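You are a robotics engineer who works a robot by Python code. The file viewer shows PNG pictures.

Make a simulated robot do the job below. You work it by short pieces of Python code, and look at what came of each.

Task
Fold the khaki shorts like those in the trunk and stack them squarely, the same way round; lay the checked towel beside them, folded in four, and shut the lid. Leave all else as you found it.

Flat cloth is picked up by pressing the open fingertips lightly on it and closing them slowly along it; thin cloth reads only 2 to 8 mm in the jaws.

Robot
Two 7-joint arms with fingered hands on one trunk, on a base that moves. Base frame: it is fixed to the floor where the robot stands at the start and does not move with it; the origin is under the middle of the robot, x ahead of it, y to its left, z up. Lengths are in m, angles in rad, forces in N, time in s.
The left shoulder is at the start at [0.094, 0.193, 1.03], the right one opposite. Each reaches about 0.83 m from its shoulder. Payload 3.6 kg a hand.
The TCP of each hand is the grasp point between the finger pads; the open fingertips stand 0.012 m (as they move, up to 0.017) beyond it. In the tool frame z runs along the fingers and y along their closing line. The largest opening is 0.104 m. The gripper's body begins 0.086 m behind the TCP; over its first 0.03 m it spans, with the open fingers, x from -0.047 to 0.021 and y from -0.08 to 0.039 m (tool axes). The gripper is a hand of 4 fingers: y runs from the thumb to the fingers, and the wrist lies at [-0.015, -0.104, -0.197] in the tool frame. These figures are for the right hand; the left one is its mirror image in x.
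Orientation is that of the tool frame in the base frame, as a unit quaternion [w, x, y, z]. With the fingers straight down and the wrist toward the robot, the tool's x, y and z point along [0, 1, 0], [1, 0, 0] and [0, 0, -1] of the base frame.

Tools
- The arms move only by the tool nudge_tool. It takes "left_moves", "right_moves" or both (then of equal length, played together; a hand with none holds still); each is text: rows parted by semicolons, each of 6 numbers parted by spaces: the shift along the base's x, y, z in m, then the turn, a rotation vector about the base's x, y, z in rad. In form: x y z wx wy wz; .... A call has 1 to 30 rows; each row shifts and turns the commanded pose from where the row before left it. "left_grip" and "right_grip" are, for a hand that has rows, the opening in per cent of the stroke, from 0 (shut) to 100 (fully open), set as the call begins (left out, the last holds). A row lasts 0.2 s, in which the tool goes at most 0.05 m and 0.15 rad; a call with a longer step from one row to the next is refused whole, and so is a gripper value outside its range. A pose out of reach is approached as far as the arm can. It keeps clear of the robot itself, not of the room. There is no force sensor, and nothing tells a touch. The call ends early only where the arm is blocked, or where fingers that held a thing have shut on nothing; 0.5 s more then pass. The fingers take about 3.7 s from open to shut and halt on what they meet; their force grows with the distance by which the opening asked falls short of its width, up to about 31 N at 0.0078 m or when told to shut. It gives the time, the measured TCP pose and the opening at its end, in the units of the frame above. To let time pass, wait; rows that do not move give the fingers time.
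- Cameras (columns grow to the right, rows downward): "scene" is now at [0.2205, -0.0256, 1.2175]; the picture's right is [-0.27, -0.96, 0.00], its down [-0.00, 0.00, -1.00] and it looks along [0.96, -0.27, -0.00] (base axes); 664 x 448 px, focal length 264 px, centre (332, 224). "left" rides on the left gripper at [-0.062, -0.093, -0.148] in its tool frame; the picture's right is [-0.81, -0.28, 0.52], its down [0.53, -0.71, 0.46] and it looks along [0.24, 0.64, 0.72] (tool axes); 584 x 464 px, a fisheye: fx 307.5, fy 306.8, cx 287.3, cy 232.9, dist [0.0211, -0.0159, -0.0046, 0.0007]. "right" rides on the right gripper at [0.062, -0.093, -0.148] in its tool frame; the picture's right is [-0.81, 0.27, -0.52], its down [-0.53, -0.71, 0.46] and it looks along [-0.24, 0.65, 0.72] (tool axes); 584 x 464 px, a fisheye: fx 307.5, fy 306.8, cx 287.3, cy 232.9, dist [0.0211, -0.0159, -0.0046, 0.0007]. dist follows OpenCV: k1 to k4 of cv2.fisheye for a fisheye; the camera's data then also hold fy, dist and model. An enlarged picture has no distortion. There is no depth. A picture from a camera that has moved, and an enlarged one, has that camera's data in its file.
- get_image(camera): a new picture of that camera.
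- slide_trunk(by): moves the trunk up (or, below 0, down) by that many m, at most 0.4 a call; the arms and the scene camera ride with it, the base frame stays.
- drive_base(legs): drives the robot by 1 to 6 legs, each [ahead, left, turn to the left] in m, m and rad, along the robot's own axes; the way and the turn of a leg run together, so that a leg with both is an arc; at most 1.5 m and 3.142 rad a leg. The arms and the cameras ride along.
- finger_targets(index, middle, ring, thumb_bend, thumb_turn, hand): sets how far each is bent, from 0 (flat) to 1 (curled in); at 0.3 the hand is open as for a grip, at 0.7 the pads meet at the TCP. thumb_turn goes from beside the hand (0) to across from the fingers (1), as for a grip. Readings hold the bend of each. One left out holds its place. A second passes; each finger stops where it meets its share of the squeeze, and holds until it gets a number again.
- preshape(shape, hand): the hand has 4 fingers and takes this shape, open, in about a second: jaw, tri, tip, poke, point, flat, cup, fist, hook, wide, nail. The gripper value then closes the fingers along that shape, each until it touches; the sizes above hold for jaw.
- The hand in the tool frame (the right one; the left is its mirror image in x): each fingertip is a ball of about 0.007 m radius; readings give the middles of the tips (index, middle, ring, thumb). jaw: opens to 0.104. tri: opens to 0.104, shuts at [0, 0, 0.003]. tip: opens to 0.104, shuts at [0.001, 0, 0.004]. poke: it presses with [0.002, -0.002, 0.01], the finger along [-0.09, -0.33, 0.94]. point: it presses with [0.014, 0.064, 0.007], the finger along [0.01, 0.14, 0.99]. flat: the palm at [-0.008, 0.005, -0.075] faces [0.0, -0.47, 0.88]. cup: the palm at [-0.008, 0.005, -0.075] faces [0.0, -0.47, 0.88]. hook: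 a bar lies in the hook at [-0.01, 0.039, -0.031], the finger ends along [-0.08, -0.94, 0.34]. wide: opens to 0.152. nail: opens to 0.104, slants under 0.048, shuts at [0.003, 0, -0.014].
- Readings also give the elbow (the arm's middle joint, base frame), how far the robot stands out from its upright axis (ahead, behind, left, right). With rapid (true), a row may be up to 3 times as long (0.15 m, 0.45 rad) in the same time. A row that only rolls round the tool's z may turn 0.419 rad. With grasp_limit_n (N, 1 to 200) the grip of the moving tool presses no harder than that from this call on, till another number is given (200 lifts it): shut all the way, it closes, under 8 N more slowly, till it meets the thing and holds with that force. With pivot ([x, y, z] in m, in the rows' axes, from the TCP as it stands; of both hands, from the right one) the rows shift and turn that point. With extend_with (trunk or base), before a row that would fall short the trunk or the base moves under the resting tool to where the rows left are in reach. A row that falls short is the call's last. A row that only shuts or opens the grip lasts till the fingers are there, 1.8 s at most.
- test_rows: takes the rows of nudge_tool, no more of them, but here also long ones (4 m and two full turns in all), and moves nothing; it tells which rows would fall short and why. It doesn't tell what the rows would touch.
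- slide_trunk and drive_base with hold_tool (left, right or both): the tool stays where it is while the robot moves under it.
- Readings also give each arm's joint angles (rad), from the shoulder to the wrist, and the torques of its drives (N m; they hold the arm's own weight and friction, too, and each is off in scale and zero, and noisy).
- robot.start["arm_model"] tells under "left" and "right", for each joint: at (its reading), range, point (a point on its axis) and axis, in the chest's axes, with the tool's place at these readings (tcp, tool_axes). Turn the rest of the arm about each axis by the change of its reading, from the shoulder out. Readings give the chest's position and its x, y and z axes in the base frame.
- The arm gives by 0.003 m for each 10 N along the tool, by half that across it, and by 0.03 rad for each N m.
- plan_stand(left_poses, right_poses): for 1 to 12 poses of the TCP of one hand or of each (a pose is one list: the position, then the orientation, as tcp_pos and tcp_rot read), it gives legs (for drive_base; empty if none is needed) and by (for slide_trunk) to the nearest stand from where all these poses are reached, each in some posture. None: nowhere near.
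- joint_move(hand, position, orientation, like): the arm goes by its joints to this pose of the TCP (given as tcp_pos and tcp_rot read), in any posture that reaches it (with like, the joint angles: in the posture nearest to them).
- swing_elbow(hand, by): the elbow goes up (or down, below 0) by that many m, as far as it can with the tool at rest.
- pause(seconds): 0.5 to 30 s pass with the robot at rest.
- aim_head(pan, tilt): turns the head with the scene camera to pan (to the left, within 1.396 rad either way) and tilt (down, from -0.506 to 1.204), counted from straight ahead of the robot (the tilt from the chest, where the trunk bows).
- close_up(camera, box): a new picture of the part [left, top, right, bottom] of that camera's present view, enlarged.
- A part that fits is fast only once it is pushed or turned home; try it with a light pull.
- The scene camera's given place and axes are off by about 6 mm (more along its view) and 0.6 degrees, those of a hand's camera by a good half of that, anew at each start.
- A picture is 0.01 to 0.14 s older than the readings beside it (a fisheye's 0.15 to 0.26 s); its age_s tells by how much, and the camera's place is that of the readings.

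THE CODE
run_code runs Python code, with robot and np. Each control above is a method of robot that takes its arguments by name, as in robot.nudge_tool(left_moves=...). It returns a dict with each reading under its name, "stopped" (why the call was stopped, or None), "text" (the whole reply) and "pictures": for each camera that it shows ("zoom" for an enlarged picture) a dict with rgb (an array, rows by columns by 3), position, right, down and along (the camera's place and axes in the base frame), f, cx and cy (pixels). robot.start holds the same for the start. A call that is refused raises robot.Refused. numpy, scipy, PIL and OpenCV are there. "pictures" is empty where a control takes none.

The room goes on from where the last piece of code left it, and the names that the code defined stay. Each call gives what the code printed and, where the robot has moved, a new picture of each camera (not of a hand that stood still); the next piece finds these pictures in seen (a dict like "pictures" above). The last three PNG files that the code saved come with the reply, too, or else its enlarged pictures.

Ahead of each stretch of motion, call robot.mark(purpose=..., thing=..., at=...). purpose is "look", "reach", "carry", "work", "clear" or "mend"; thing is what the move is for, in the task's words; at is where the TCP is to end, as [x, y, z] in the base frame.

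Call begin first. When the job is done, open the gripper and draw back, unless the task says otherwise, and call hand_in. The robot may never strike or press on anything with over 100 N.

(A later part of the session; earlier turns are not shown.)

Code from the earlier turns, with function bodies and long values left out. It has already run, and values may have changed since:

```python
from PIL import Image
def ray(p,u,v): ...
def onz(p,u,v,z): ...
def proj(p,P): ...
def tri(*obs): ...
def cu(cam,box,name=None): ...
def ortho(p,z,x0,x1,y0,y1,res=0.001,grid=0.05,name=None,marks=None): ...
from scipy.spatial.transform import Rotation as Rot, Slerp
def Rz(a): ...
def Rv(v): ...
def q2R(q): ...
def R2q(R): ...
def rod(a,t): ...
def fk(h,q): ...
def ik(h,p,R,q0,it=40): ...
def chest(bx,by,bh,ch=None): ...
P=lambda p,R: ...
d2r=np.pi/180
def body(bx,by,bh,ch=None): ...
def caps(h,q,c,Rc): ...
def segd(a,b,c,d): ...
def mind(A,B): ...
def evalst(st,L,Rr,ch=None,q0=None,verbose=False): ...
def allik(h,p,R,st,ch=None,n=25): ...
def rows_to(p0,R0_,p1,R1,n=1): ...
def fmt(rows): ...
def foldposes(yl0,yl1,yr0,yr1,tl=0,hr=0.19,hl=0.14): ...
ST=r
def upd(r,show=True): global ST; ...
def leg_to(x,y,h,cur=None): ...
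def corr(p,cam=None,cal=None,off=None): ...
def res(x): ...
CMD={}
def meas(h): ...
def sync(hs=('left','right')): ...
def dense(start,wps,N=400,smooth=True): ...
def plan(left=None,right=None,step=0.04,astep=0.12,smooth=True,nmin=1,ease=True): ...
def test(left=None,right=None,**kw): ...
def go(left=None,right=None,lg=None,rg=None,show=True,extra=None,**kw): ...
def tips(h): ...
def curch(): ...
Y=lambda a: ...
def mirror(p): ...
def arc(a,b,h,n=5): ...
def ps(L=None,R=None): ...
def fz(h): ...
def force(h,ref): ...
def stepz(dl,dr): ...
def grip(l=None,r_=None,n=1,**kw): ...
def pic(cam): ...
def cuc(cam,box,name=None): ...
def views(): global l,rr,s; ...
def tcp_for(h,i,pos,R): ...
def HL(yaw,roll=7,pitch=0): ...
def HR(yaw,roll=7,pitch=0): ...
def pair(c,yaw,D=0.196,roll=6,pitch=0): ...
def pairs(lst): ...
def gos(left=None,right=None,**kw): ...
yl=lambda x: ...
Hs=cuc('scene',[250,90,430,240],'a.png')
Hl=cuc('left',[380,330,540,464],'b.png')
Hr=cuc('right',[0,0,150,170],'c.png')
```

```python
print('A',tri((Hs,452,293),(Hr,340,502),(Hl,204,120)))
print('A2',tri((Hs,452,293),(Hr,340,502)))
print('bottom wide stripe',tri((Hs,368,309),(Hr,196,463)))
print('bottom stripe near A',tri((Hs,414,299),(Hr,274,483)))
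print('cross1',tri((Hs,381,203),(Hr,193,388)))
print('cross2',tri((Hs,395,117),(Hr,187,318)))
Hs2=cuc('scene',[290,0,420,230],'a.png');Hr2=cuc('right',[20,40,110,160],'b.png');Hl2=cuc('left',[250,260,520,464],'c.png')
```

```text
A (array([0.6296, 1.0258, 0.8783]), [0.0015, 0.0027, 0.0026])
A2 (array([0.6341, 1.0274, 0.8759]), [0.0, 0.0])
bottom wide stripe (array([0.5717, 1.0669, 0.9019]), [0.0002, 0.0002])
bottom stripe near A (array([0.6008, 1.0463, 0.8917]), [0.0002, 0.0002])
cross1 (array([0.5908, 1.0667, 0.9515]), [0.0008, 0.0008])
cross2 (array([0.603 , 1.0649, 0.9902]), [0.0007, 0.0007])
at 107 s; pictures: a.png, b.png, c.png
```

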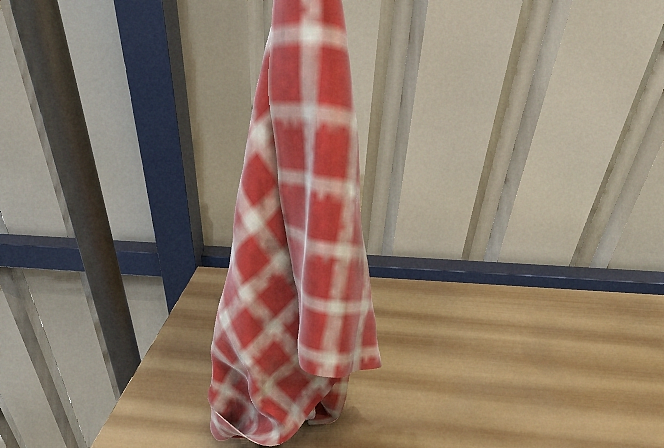

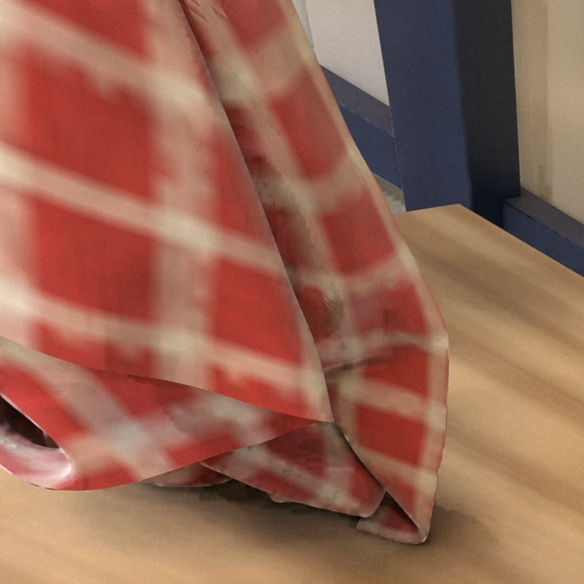

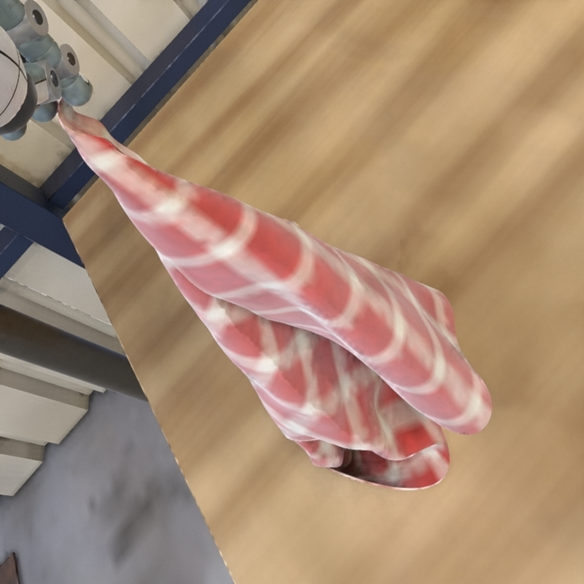

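```python
E1=tri((Hs,438,196),(Hr2,288,279));print(E1)
A_=np.array([0.633,1.027,0.8765]);P1=np.array([0.6008,1.0463,0.8917])
un=lambda v: np.array(v,float)/np.linalg.norm(v)
uu=un(np.array(E1[0])-A_);aa=un(P1-A_);nn=un(np.cross(aa,uu));
if nn[1]>0: nn=-nn
print(uu,aa,nn,np.degrees(np.arccos(uu@aa)))
ap=un(aa-(aa@uu)*uu)
zt=un(ap*np.cos(40*d2r)-uu*np.sin(40*d2r));yt=-nn;xt=np.cross(yt,zt);RA=np.stack([xt,yt,zt],1);print(RA.round(2))
gA=A_+0.018*uu+0.015*aa+0.002*nn;print(gA)
preA=gA-0.07*zt
robot.mark(purpose="reach", thing="checked towel", at=[float(x) for x in gA])
Rm=Slerp([0,1],Rot.from_matrix([CMD['right'][1],RA]))(0.6).as_matrix()
w=[([0.66,0.87,0.97],Rm),(preA,RA)]
test(right=w+[(gA,RA)])
```

```text
(array([0.6448, 1.0426, 0.9274]), [0.0032, 0.0032])
[0.21639868 0.28608639 0.93344855] [-0.79503265  0.47652578  0.37529491] [-0.35549633 -0.86737765  0.34825045] 71.66321043200769
[[-0.42  0.36 -0.84]
 [ 0.48  0.87  0.13]
 [ 0.77 -0.35 -0.53]]
[0.62425869 1.03756269 0.899628  ]
15 rows: right hand would fall short: row 10, 11, 12 (row 10: the arm is stretched; short by 0.024 m and 0.07 rad; the last pose is in reach with the trunk moved by -0.15 m; with extend_with the robot looks for a place from which the rows are in reach)
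right fingertips at the last pose, as now bent (base frame): [[0.626, 1.059, 0.895], [0.633, 1.052, 0.881], [0.644, 1.044, 0.87], [0.614, 1.019, 0.906]]
at 107 s; pictures: scene
```

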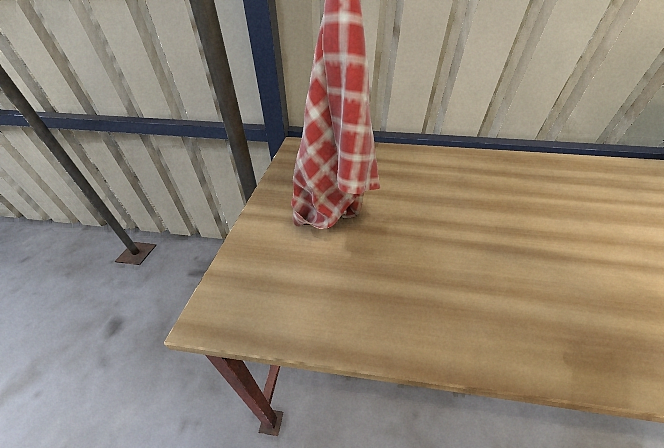

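```python
r=upd(robot.drive_base(legs=[leg_to(0.105,0.98,0.088)],hold_tool='left'));sync()
zt=un([-0.66,0.33,-0.67]);yt=un(np.array([0.58,0.80,-0.15]));yt=un(yt-(yt@zt)*zt);xt=np.cross(yt,zt);RA=np.stack([xt,yt,zt],1);print(RA.round(2))
preA=gA-0.075*zt+0.004*nn
Rm=Slerp([0,1],Rot.from_matrix([CMD['right'][1],RA]))(0.6).as_matrix()
gos(right=[([0.66,0.88,0.98],Rm),(preA,RA)],rg=38)
Hs=cuc('scene',[290,90,470,240],'a.png');Hr=cuc('right',[130,170,400,440],'c.png')
```

```text
stopped None t 109.5 base [0.1014, 0.9825, 0.088] chest [0.1812, 0.9874, 1.0439]
left [0.6617, 1.0999, 1.2201] [0.106, 0.781, 0.6, 0.138] w 0.0 q [2.676, 0.515, -1.047, 1.546, 1.272, -1.621, 0.627] el [0.414, 1.333, 1.174]
right [0.5961, 0.6953, 0.988] [-0.007, 0.681, 0.729, 0.066] w 0.0295 q [2.192, 1.548, -1.038, 2.173, 1.489, -1.365, 0.702] el [0.274, 0.49, 1.046]
[[-0.49  0.57 -0.66]
 [ 0.49  0.81  0.33]
 [ 0.72 -0.16 -0.67]]
stopped None t 112.6 base [0.1015, 0.9825, 0.088] chest [0.181, 0.9873, 1.0439]
left [0.6615, 1.0998, 1.2202] [0.106, 0.781, 0.6, 0.138] w 0.0 q [2.676, 0.515, -1.047, 1.548, 1.272, -1.621, 0.627] el [0.414, 1.333, 1.174]
right [0.6719, 1.0091, 0.9511] [-0.404, 0.303, 0.861, 0.05] w 0.0397 q [2.068, 0.456, -1.075, 1.091, 2.053, -1.489, 0.133] el [0.514, 0.709, 1.006]
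right err [-0.0006 -0.0002 -0.0003] tq [16.8, -0.09, 5.3, 2.34, 0.75, 0.37, 0.12]
at 113 s; pictures: scene, right, a.png, c.png
```

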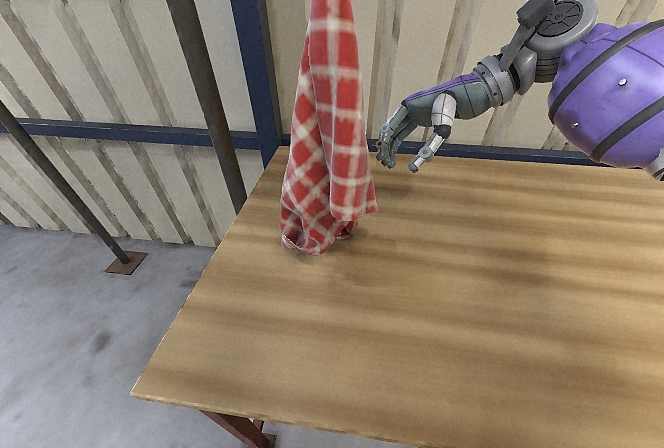

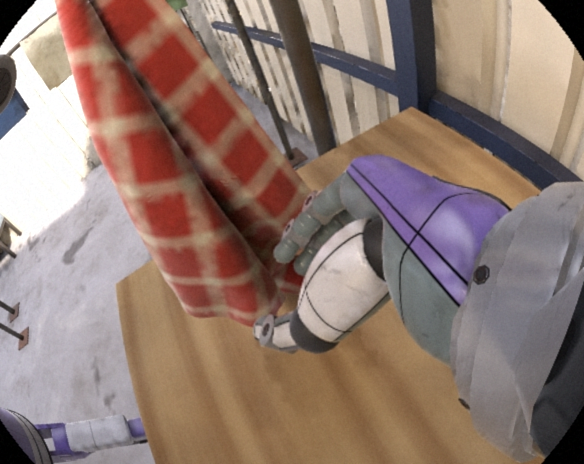

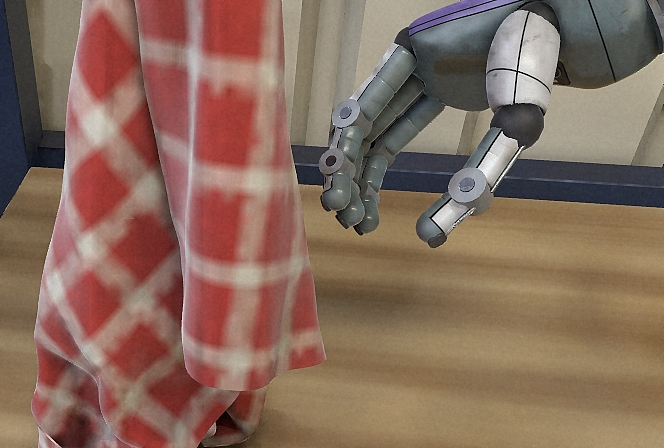

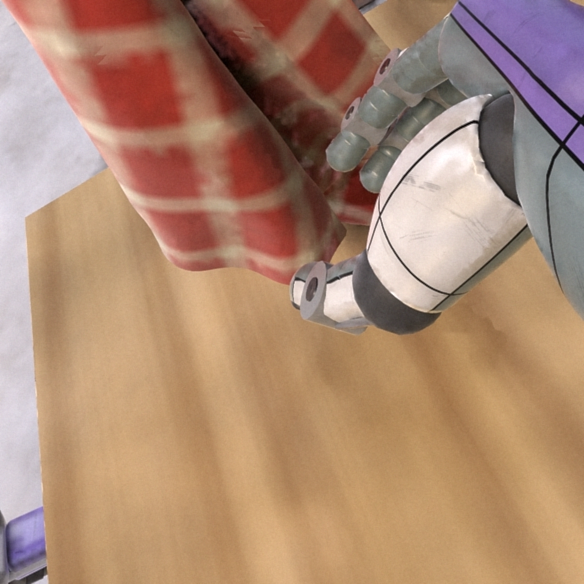

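```python
print('A',tri((Hs,326,360),(Hr,346,231)))
print('edge2',tri((Hs,306,262),(Hr,308,177)))
print('bottom stripe near A',tri((Hs,277,372),(Hr,305,280)))
print('bottom wide',tri((Hs,232,391),(Hr,238,266)))
print('cross',tri((Hs,243,275),(Hr,226,201)))
print(proj(Hs,tips('right')).round(0),proj(Hr,tips('right')).round(0))
Hl=cuc('left',[380,300,560,464],'b.png')
```

```text
A (array([0.6582, 1.0359, 0.8696]), [0.0117, 0.0117])
edge2 (array([0.6604, 1.0467, 0.9241]), [0.0034, 0.0034])
bottom stripe near A (array([0.6327, 1.0442, 0.8644]), [0.0071, 0.0071])
bottom wide (array([0.6023, 1.0637, 0.8734]), [0.0063, 0.0063])
cross (array([0.6236, 1.0649, 0.9283]), [0.0071, 0.0071])
[[335. 196.]
 [349. 213.]
 [367. 220.]
 [431. 225.]] [[345. 153.]
 [378. 175.]
 [419. 193.]
 [315. 285.]]
at 113 s; pictures: b.png
```

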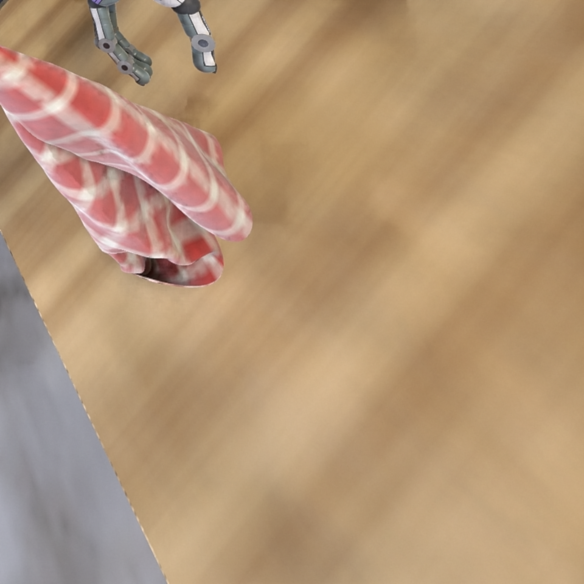

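```python
print(proj(Hs,A_),proj(Hr,A_),proj(Hl,A_))
print('A',tri((Hs,326,360),(Hl,219,140)))
o,d=ray(Hs,326,360)
for t in (0.36,0.38,0.40,0.42,0.44,0.46): X=o+d*t;print(X.round(3),proj(Hr,X).round(0),proj(Hl,X).round(0))
H3=cuc('right',[220,240,320,340],'c.png')
```

```text
[[322.18955478 367.63075663]] [[304.51233361 287.51388668]] [[216.64786105 139.27365764]]
A (array([0.6295, 1.0261, 0.8848]), [0.0006, 0.0006])
[0.589 1.025 0.918] [[180. 306.]] [[267. 174.]]
[0.605 1.025 0.905] [[226. 298.]] [[247. 159.]]
[0.62  1.025 0.893] [[269. 291.]] [[229. 146.]]
[0.636 1.026 0.88 ] [[308. 285.]] [[214. 135.]]
[0.651 1.026 0.867] [[344. 279.]] [[200. 125.]]
[0.666 1.026 0.854] [[377. 274.]] [[188. 116.]]
at 113 s; pictures: c.png
```

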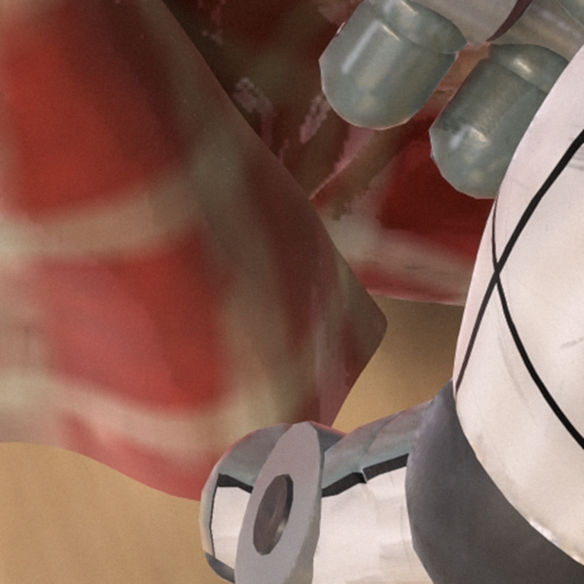

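```python
A_=np.array([0.632,1.026,0.880]);gA=A_+0.017*uu+0.014*aa+0.001*nn;print(gA)
robot.mark(purpose="reach", thing="checked towel", at=[float(x) for x in gA])
go(right=[(gA-0.04*zt+0.008*yt,RA),(gA+0.003*yt,RA)],rg=42,step=0.016)
Hs=cuc('scene',[320,130,440,240],'a.png');Hr=cuc('right',[200,210,360,370],'c.png')
```

```text
[0.62419282 1.03666745 0.901471  ]
stopped None t 114.2 base [0.1015, 0.9825, 0.088] chest [0.1812, 0.9875, 1.0439]
left [0.6616, 1.1001, 1.2202] [0.107, 0.781, 0.599, 0.138] w 0.0 q [2.676, 0.515, -1.047, 1.548, 1.272, -1.621, 0.627] el [0.414, 1.334, 1.174]
right [0.6264, 1.0396, 0.9008] [-0.402, 0.305, 0.862, 0.051] w 0.0431 q [1.927, 0.52, -1.091, 1.389, 1.981, -1.314, 0.255] el [0.501, 0.689, 0.968]
right err [ 0.0005  0.0005 -0.0002] tq [15.71, -0.05, 5.64, 2.2, 0.69, 0.45, 0.11]
at 115 s; pictures: scene, right, a.png, c.png
```

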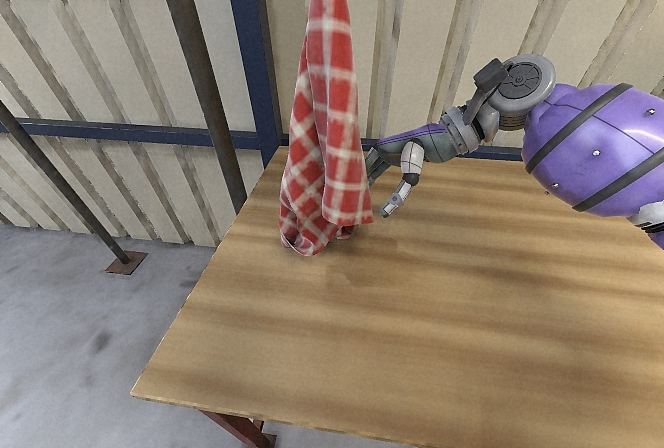

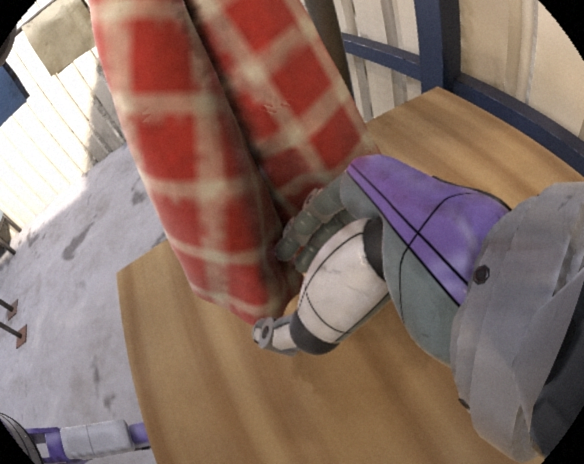

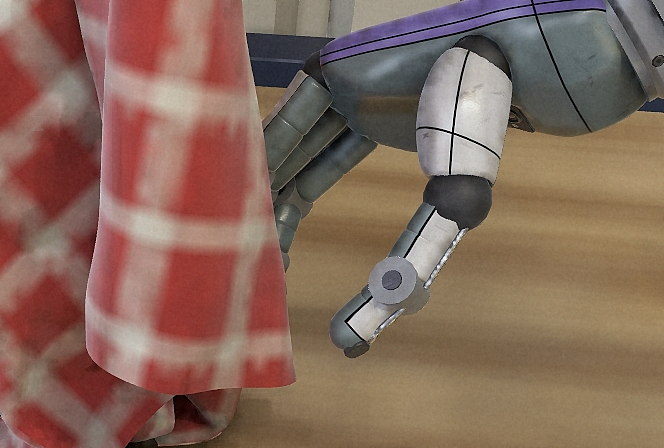

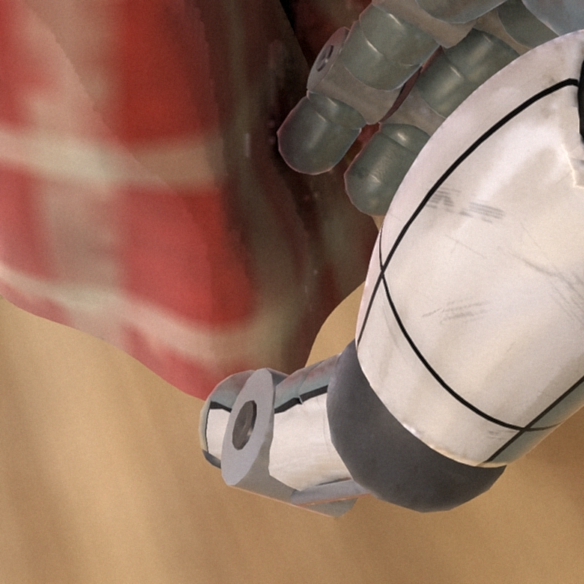

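```python
Hl=cuc('left',[440,330,540,450],'b.png')
o,d=ray(Hs,296,381);p,R=meas('right')
for t in (0.34,0.36,0.38,0.40,0.42): X=o+d*t;print(X.round(3),'tool',((X-p)@R).round(3),proj(Hr,X).round(0),proj(Hl,X).round(0))
print(proj(Hl,tips('right')).round(0))
```

```text
[0.562 1.03  0.917] tool [ 0.039 -0.047  0.028] [[-59. 447.]] [[449. 389.]]
[0.577 1.031 0.904] tool [ 0.022 -0.035  0.028] [[ 63. 428.]] [[395. 349.]]
[0.592 1.032 0.89 ] tool [ 0.006 -0.024  0.027] [[170. 413.]] [[350. 314.]]
[0.607 1.032 0.877] tool [-0.011 -0.013  0.027] [[266. 398.]] [[310. 285.]]
[0.621 1.033 0.863] tool [-0.028 -0.002  0.026] [[352. 385.]] [[276. 259.]]
[[163. 249.]
 [166. 229.]
 [163. 202.]
 [325. 240.]]
at 115 s; pictures: b.png
```

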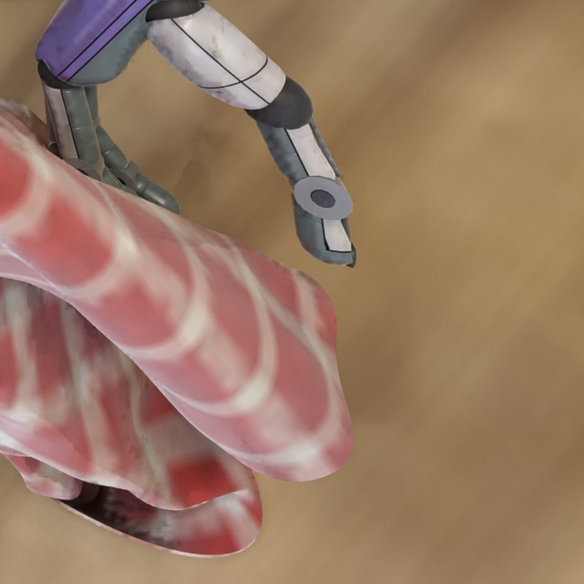

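```python
for nm,a,b in (('c2',(252,238),(218,158)),('c1',(236,345),(258,332)),('w2',(143,226),(85,152)),('w1',(135,345),(100,318))):
    X,e=tri((Hs,*a),(Hr,*b));print(nm,X,e,'tool',((X-p)@R).round(3),proj(Hl,X).round(0))
o,d=ray(Hs,276,238)
for t in (0.35,0.365,0.38,0.395,0.41): X=o+d*t;print(X.round(3),'tool',((X-p)@R).round(3),proj(Hr,X).round(0),proj(Hl,X).round(0))
im=np.clip((Hr['rgb']/255.)**0.55*255*1.15,0,255).astype(np.uint8);Image.fromarray(im).save('c.png')
```

```text
c2 [0.6221 1.0539 0.9249] [0.0016, 0.0016] tool [ 0.026  0.005 -0.009] [[203. 247.]]
c1 [0.6114 1.0507 0.8809] [0.0065, 0.0065] tool [-0.002  0.004  0.027] [[262. 298.]]
w2 [0.6018 1.0804 0.9287] [0.0131, 0.0131] tool [0.052 0.015 0.011] [[202. 342.]]
w1 [0.5842 1.0752 0.8906] [0.0158, 0.0158] tool [0.031 0.006 0.047] [[286. 408.]]
[0.597 1.044 0.946] tool [ 0.049 -0.02  -0.009] [[ 32. 198.]] [[280. 284.]]
[0.609 1.046 0.937] tool [ 0.038 -0.011 -0.011] [[129. 185.]] [[246. 259.]]
[0.621 1.047 0.928] tool [ 0.026 -0.002 -0.013] [[217. 173.]] [[216. 236.]]
[0.633 1.048 0.92 ] tool [ 0.014  0.008 -0.015] [[298. 162.]] [[189. 215.]]
[0.646 1.049 0.911] tool [ 0.002  0.017 -0.017] [[372. 151.]] [[165. 196.]]
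at 115 s; pictures: c.png
```

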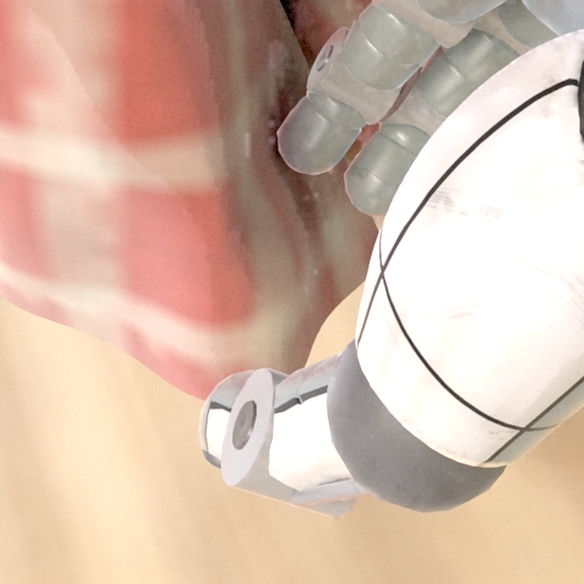

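```python
go(right=[(CMD['right'][0]+RA@[0.013,-0.013,0.011],RA)],rg=30,step=0.008)
Hs=cuc('scene',[320,150,420,250],'a.png');Hr=cuc('right',[200,210,360,370],'c.png');Hl=cuc('left',[440,330,540,450],'b.png')
```

```text
stopped None t 116.1 base [0.1015, 0.9825, 0.088] chest [0.1812, 0.9875, 1.0439]
left [0.6616, 1.1002, 1.2202] [0.107, 0.781, 0.599, 0.138] w 0.0 q [2.676, 0.515, -1.047, 1.548, 1.272, -1.621, 0.627] el [0.414, 1.334, 1.174]
right [0.6053, 1.039, 0.9054] [-0.403, 0.305, 0.861, 0.051] w 0.0283 q [1.911, 0.565, -1.084, 1.508, 1.97, -1.286, 0.325] el [0.496, 0.676, 0.965]
right err [0.0004 0.0004 0.0003] tq [15.83, 0.07, 5.78, 2.01, 0.64, 0.53, 0.09]
at 118 s; pictures: scene, right, a.png, c.png, b.png
```

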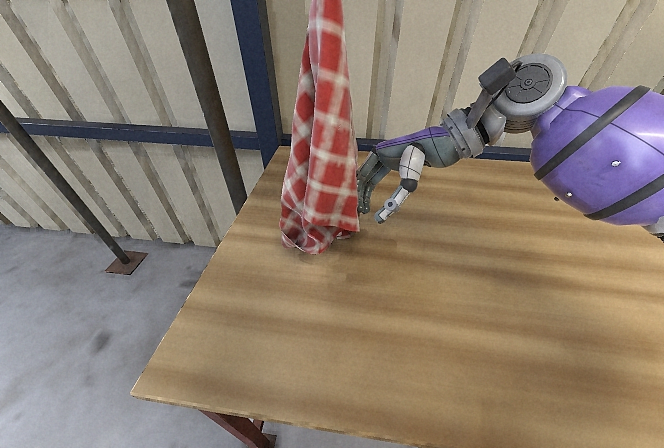

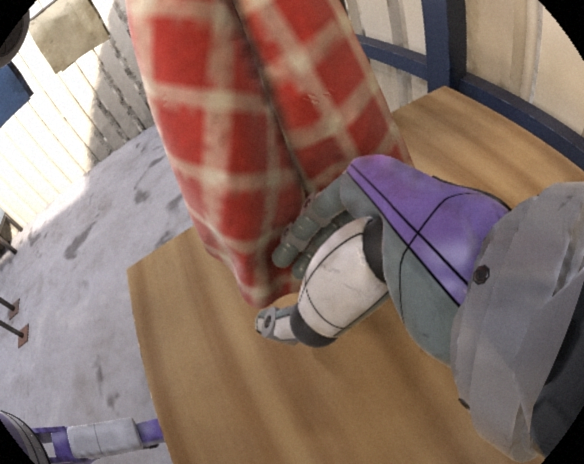

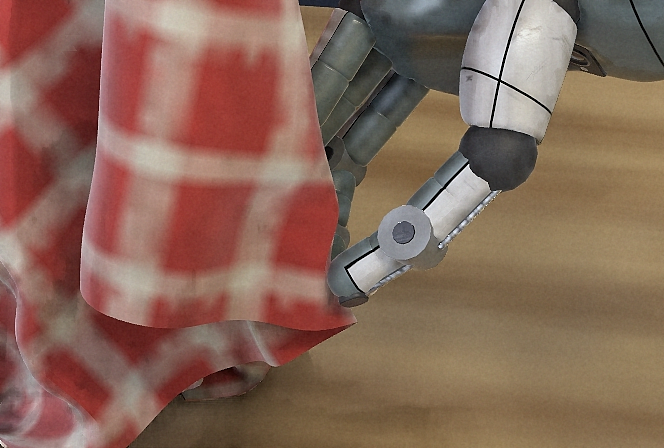

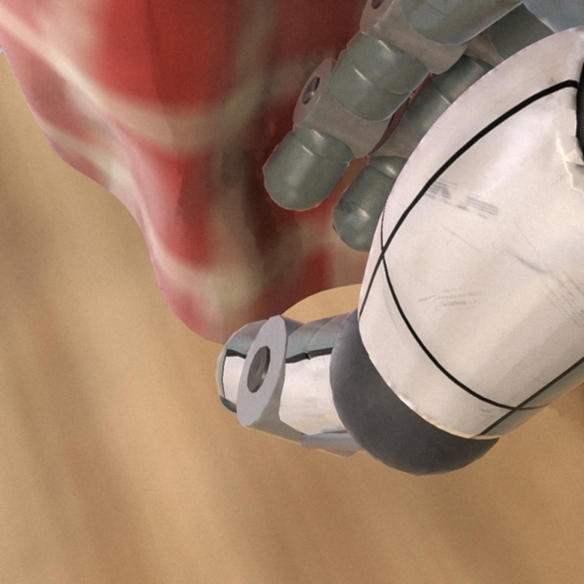

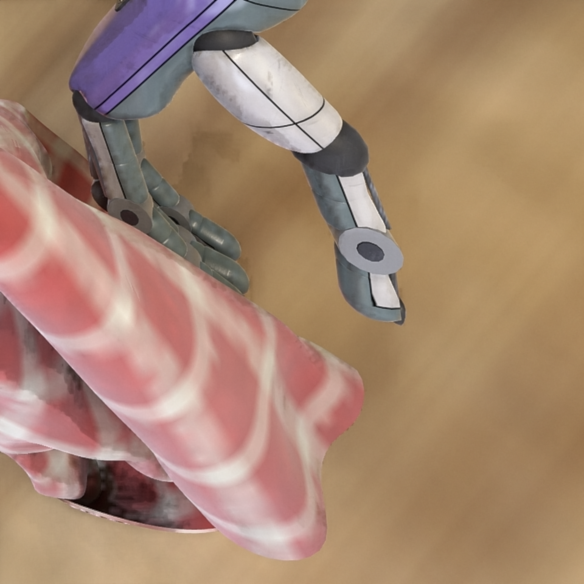

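```python
robot.mark(purpose="mend", thing="checked towel", at=[0.58,0.86,1.10])
Rr_=Y(25)
wl=[([0.65,1.10,1.20],None),([0.60,1.08,1.14],None),([0.575,1.03,1.105],Rv([0,-20*d2r,0])@Y(-5))]
wr=[(CMD['right'][0]-0.06*zt+[0,-0.02,0],RA),([0.64,0.87,0.96],Slerp([0,1],Rot.from_matrix([RA,Rr_]))(0.55).as_matrix()),([0.60,0.76,0.95],Rr_)]
gos(wl,wr,step=0.03,show=False)
r=upd(robot.drive_base(legs=[leg_to(0.10,0.78,0.088)]));sync()
```

```text
NOT RUN 13 left hand would fall short: row 10, 11, 12, 13 (row 10: the arm would meet the robot's body; short by 0.015 m and 0.035 rad; the last pose is in reach with the trunk moved by 0.05 m; with extend_with the robot looks for a place from which the rows are in reach)
left fingertips at the last pose, as now bent (base frame): [[0.575, 1.023, 1.102], [0.579, 1.041, 1.103], [0.577, 1.058, 1.105], [0.583, 1.03, 1.11]]
right fingertips at the last pose, as now bent (base frame): [[0.618, 0.775, 0.946], [0.625, 0.76, 0.946], [0.633, 0.746, 0.95], [0.579, 0.75, 0.947]]
stopped None t 121.1 base [0.1029, 0.7756, 0.093] chest [0.1792, 0.7839, 1.0439]
left [0.6595, 0.8972, 1.2203] [0.106, 0.78, 0.6, 0.139] w 0.0 q [2.676, 0.515, -1.047, 1.548, 1.272, -1.621, 0.627] el [0.411, 1.13, 1.174]
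right [0.6029, 0.8355, 0.9052] [-0.403, 0.303, 0.862, 0.05] w 0.0296 q [1.911, 0.565, -1.082, 1.508, 1.972, -1.288, 0.323] el [0.494, 0.473, 0.965]
at 121 s; pictures: scene, right, left
```

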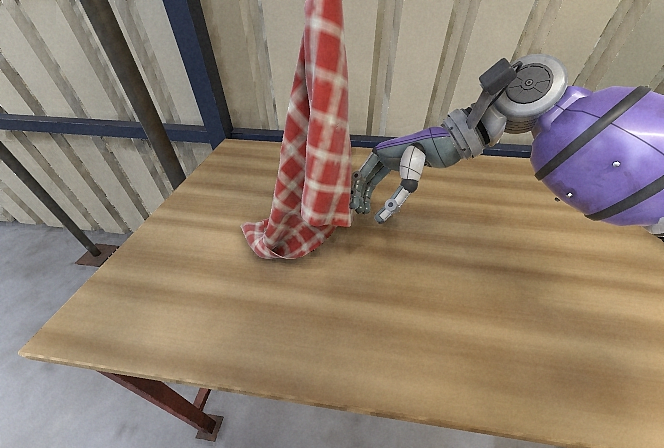

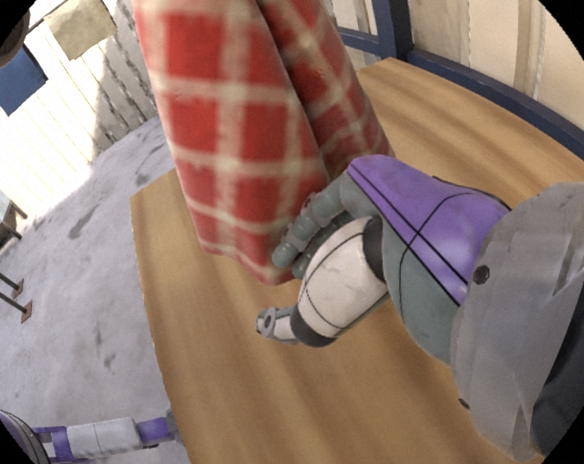

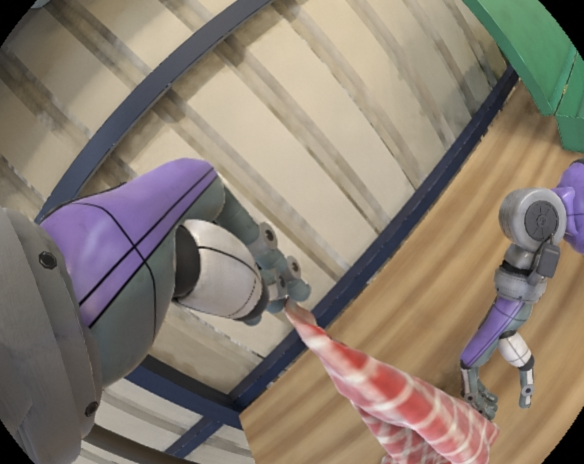

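```python
def gos(left=None,right=None,**kw):
    pk={k:v for k,v in kw.items() if k in('step','astep','smooth','nmin','ease')}
    pl=plan(left,right,**pk);n=len(next(iter(pl.values()))[0])
    if n>30:
        pk2={**pk,'step':pk.get('step',0.04)*n/27,'astep':pk.get('astep',0.12)*n/27};pl=plan(left,right,**pk2)
    t=robot.test_rows(**{h+'_moves':fmt(v[0]) for h,v in pl.items()})['text']
    if 'every row' not in t: raise RuntimeError('NOT RUN %d %s'%(n,t))
    r=go(left,right,**kw)
    if r['stopped']: raise RuntimeError('stopped '+str(r['stopped']))
    return r
wr=[(CMD['right'][0]-0.06*zt+[0,-0.02,0],RA),([0.65,0.67,0.96],Slerp([0,1],Rot.from_matrix([RA,Rr_]))(0.55).as_matrix()),([0.62,0.55,0.93],Rr_)]
for e,R_ in (([0.62,0.76,1.10],Rv([0,-10*d2r,0])@Y(-20)),([0.60,0.76,1.10],Rv([0,0,0])@Y(-30)),([0.63,0.74,1.10],Rv([0,-15*d2r,0])@Y(-15))):
    wl=[([0.65,0.895,1.19],None),([0.615,0.87,1.13],None),(e,R_)]
    test(wl,wr)
Hs=cuc('scene',[220,120,380,280],'a.png')
```

```text
11 rows: every row is in reach
left fingertips at the last pose, as now bent (base frame): [[0.618, 0.753, 1.097], [0.626, 0.77, 1.098], [0.63, 0.786, 1.101], [0.629, 0.758, 1.104]]
right fingertips at the last pose, as now bent (base frame): [[0.638, 0.566, 0.926], [0.646, 0.55, 0.926], [0.653, 0.536, 0.93], [0.599, 0.541, 0.927]]
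11 rows: every row is in reach
left fingertips at the last pose, as now bent (base frame): [[0.596, 0.754, 1.097], [0.607, 0.769, 1.097], [0.614, 0.784, 1.099], [0.609, 0.756, 1.102]]
right fingertips at the last pose, as now bent (base frame): [[0.638, 0.565, 0.926], [0.646, 0.55, 0.926], [0.653, 0.536, 0.93], [0.599, 0.541, 0.927]]
12 rows: every row is in reach
left fingertips at the last pose, as now bent (base frame): [[0.629, 0.733, 1.096], [0.636, 0.75, 1.098], [0.637, 0.767, 1.101], [0.639, 0.738, 1.104]]
right fingertips at the last pose, as now bent (base frame): [[0.639, 0.565, 0.926], [0.646, 0.55, 0.926], [0.653, 0.536, 0.93], [0.599, 0.54, 0.927]]
at 123 s; pictures: scene, a.png
```

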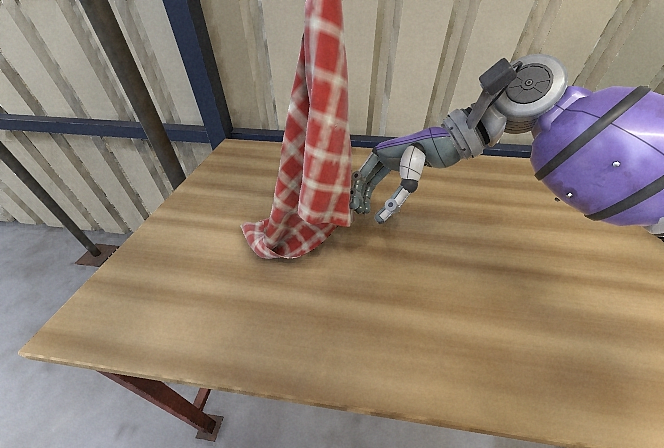

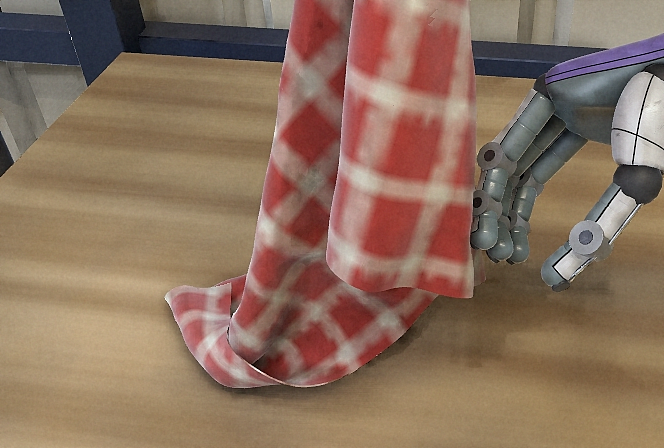

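```python
robot.mark(purpose="work", thing="checked towel", at=[0.60,0.76,1.10])
wl=[([0.65,0.895,1.19],None),([0.61,0.87,1.13],None),([0.60,0.76,1.10],Rv([0,-8*d2r,0])@Y(-25))]
gos(wl,wr,step=0.03,show=False)
Hs=cuc('scene',[220,60,480,300],'a.png')
```

```text
at 127 s; pictures: scene, right, left, a.png
```

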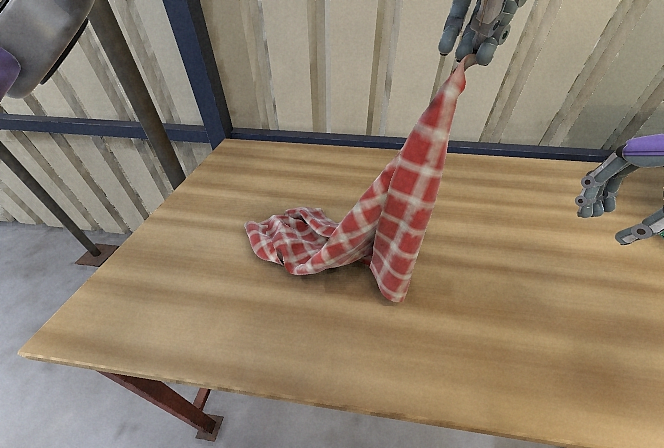

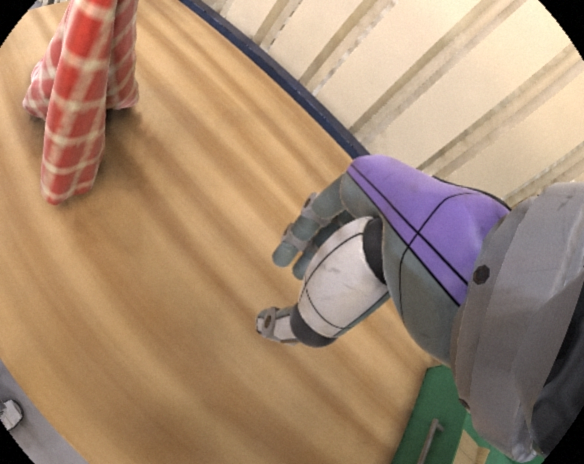

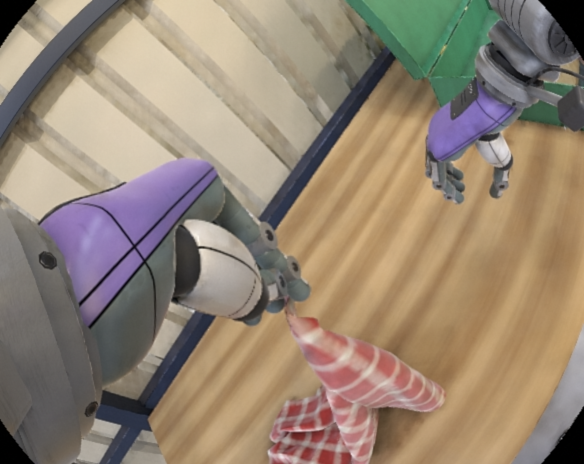

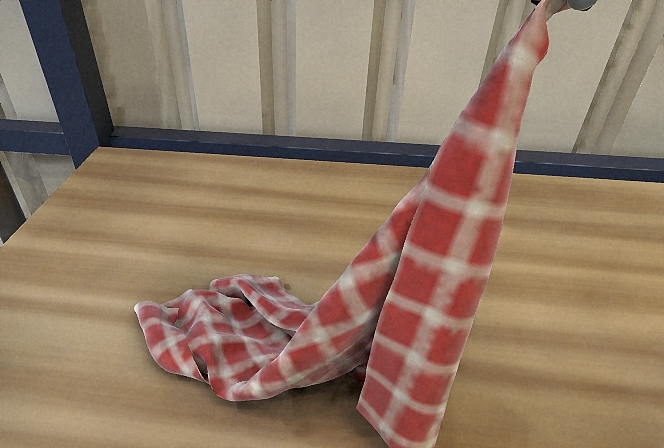

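```python
Hs=cuc('scene',[335,215,435,315],'a.png');Hr=cuc('right',[10,100,130,220],'b.png');Hl=cuc('left',[330,330,460,460],'c.png')
```

```text
at 129 s; pictures: a.png, b.png, c.png
```

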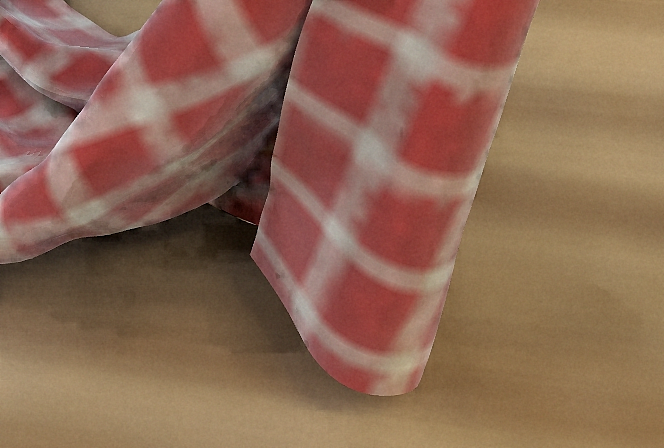

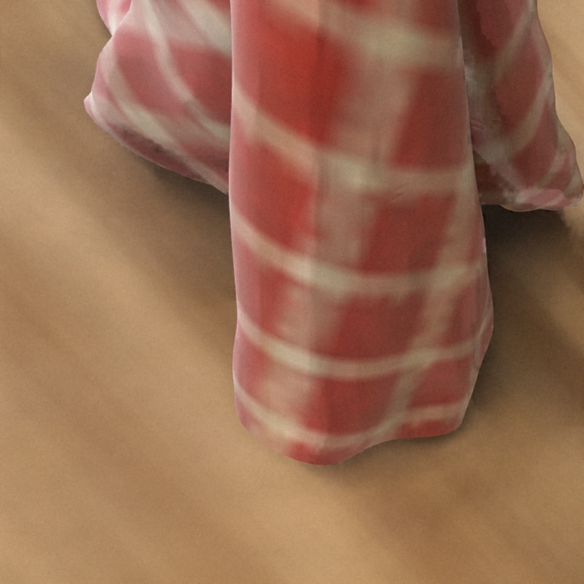

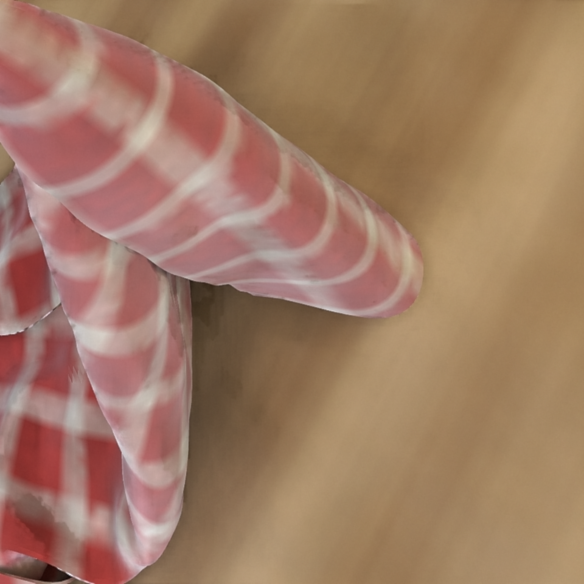

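```python
print('A',tri((Hs,251,254),(Hl,245,294)))
print('s1h1',tri((Hs,305,315),(Hl,322,298)))
print('s1h2',tri((Hs,337,235),(Hl,292,275)))
print('s1h3',tri((Hs,372,160),(Hl,262,245)))
print('edge h2',tri((Hs,272,170),(Hl,215,284)))
print('edge h3',tri((Hs,286,85),(Hl,188,277)))
print('s2h1',tri((Hs,402,365),(Hl,408,265),(Hr,285,432)))
print('s2h2',tri((Hs,428,283),(Hr,295,357)))
print('s3 h1',tri((Hr,395,432),(Hl,400,232)))
print(CMD['left'][0])
```

```text
A (array([0.589 , 0.8263, 0.781 ]), [0.0022, 0.0022])
s1h1 (array([0.5654, 0.8029, 0.7829]), [0.0019, 0.0019])
s1h2 (array([0.5677, 0.7982, 0.8284]), [0.0021, 0.0021])
s1h3 (array([0.5721, 0.7929, 0.8634]), [0.0024, 0.0024])
edge h2 (array([0.5857, 0.8229, 0.8339]), [0.0017, 0.0017])
edge h3 (array([0.5816, 0.8211, 0.8788]), [0.0001, 0.0001])
s2h1 (array([0.5507, 0.7672, 0.7835]), [0.0016, 0.0025, 0.0013])
s2h2 (array([0.5594, 0.7653, 0.8228]), [0.0004, 0.0004])
s3 h1 (array([0.5711, 0.7606, 0.7727]), [0.0112, 0.0112])
[0.6  0.76 1.1 ]
at 129 s; pictures: none, as the robot has not moved
```

```python
robot.mark(purpose="work", thing="checked towel", at=[0.735,0.745,0.985])
wl=[([0.64,0.755,1.06],None),([0.735,0.745,0.985],Rv([0,-18*d2r,0])@Y(-28))]
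gos(wl,None,step=0.022,show=False)
Hs=cuc('scene',[280,150,480,330],'a.png');Hr=cuc('right',[0,50,170,220],'b.png')
```

```text
at 132 s; pictures: scene, left, a.png, b.png
```

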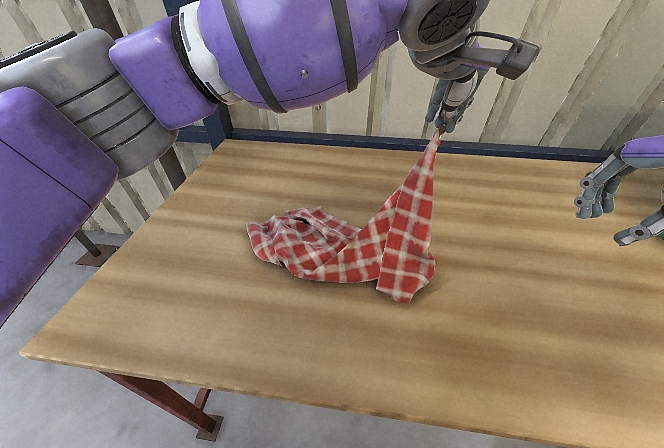

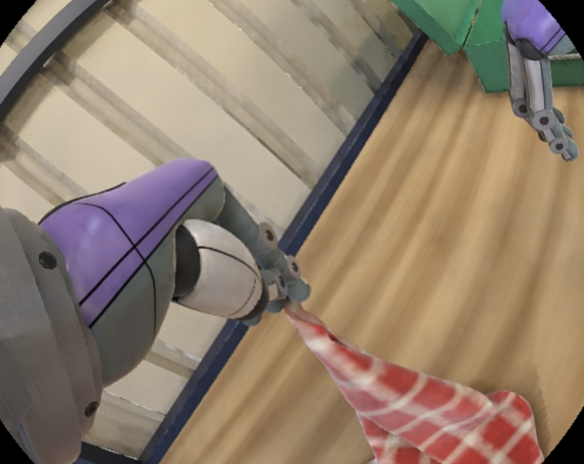

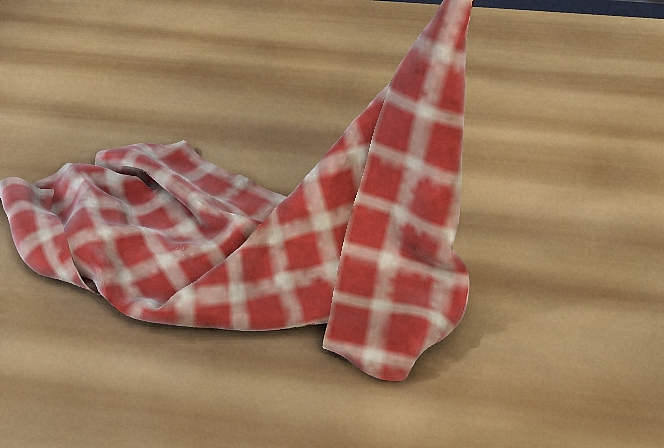

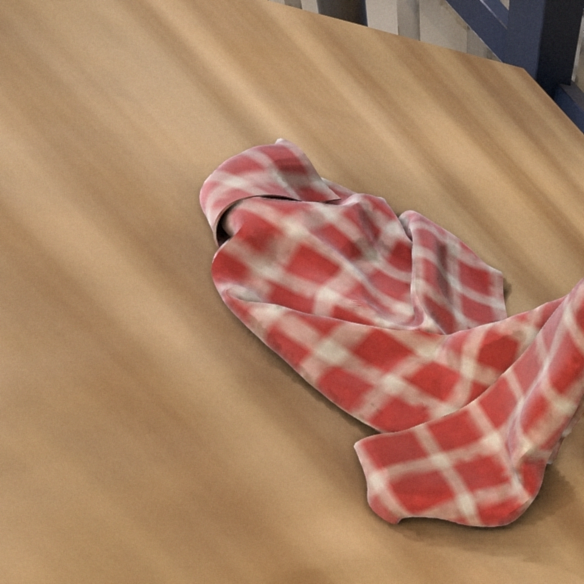

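```python
print('A',tri((Hs,323,347),(Hr,354,445)))
print('s1h1',tri((Hs,373,355),(Hr,372,480)))
print('s1h2',tri((Hs,380,307),(Hr,440,462)))
print('fold',tri((Hs,403,380),(Hr,395,524)))
print('under edge',tri((Hs,328,323),(Hr,380,432)))
ortho(Hs,0.747,0.52,0.72,0.70,0.92,res=0.0003,grid=0.02,name='a.png');ortho(Hr,0.747,0.52,0.72,0.70,0.92,res=0.0003,grid=0.02,name='b.png')
H3=cuc('scene',[360,250,450,315],'c.png')
```

```text
A (array([0.5788, 0.8034, 0.7514]), [0.0007, 0.0007])
s1h1 (array([0.5742, 0.7697, 0.76  ]), [0.0002, 0.0002])
s1h2 (array([0.6138, 0.7681, 0.7624]), [0.0002, 0.0002])
fold (array([0.5737, 0.7459, 0.7395]), [0.0002, 0.0002])
under edge (array([0.594 , 0.8028, 0.7597]), [0.0009, 0.0009])
at 132 s; pictures: a.png, b.png, c.png
```

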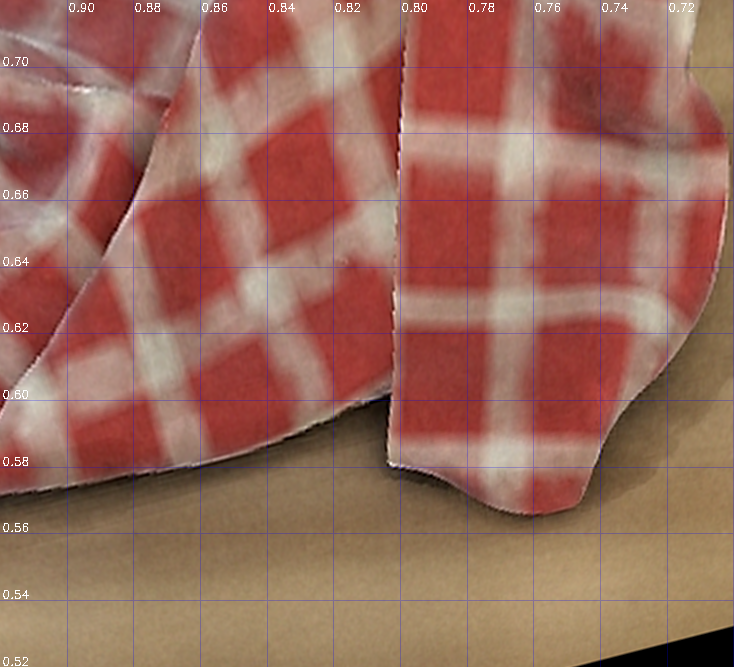

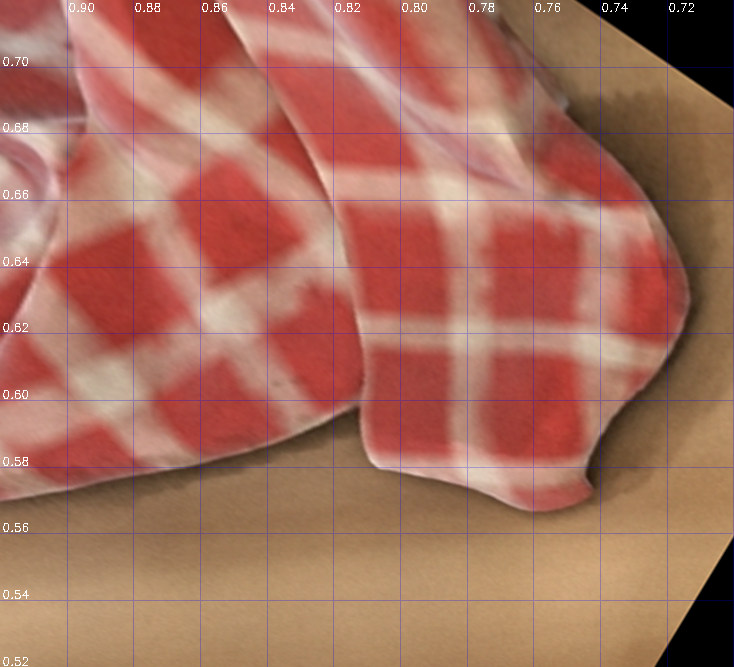

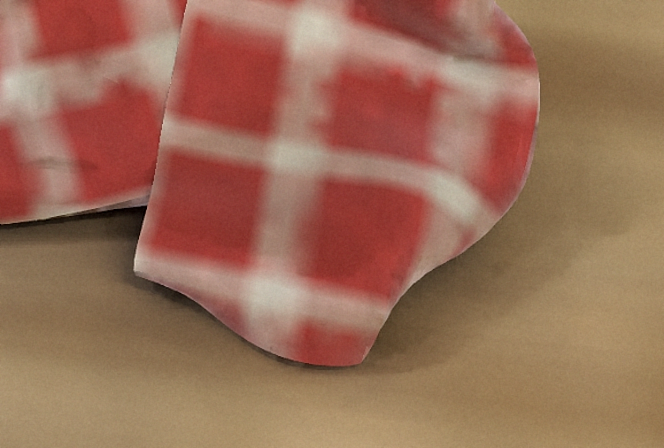

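```python
gA=np.array([0.583,0.782,0.751]);RA=Rv([0,-5*d2r,0])@Y(88)
robot.mark(purpose="reach", thing="checked towel", at=[float(x) for x in gA])
gos(None,[([0.585,0.70,0.85],Y(65)),(gA+[0,-0.003,0.05],RA),(gA+[0,0,0.024],RA)],rg=26,step=0.035)
z=cuc('right',[190,200,370,380],'b.png')
ortho(z,0.756,0.53,0.67,0.71,0.87,res=0.00025,grid=0.02,name='a.png',marks=gA+np.array(ST['right_fingertips'])@RA.T);
```

```text
stopped None t 134.8 base [0.1029, 0.7754, 0.093] chest [0.1793, 0.7839, 1.0433]
left [0.7346, 0.7452, 0.9847] [0.081, 0.847, 0.509, 0.132] w 0.0 q [2.293, 0.272, -1.319, 1.588, 0.944, -1.237, 0.735] el [0.478, 1.061, 1.066]
right [0.5827, 0.7821, 0.7745] [0.044, 0.017, 0.999, 0.001] w 0.0272 q [1.815, 0.78, -1.286, 1.981, 1.45, -1.04, -0.358] el [0.456, 0.415, 0.947]
right err [-0.0003  0.0001 -0.0005] tq [12.59, 0.73, 5.88, 1.97, 0.26, 0.65, 0.18]
at 136 s; pictures: scene, right, b.png, a.png
```

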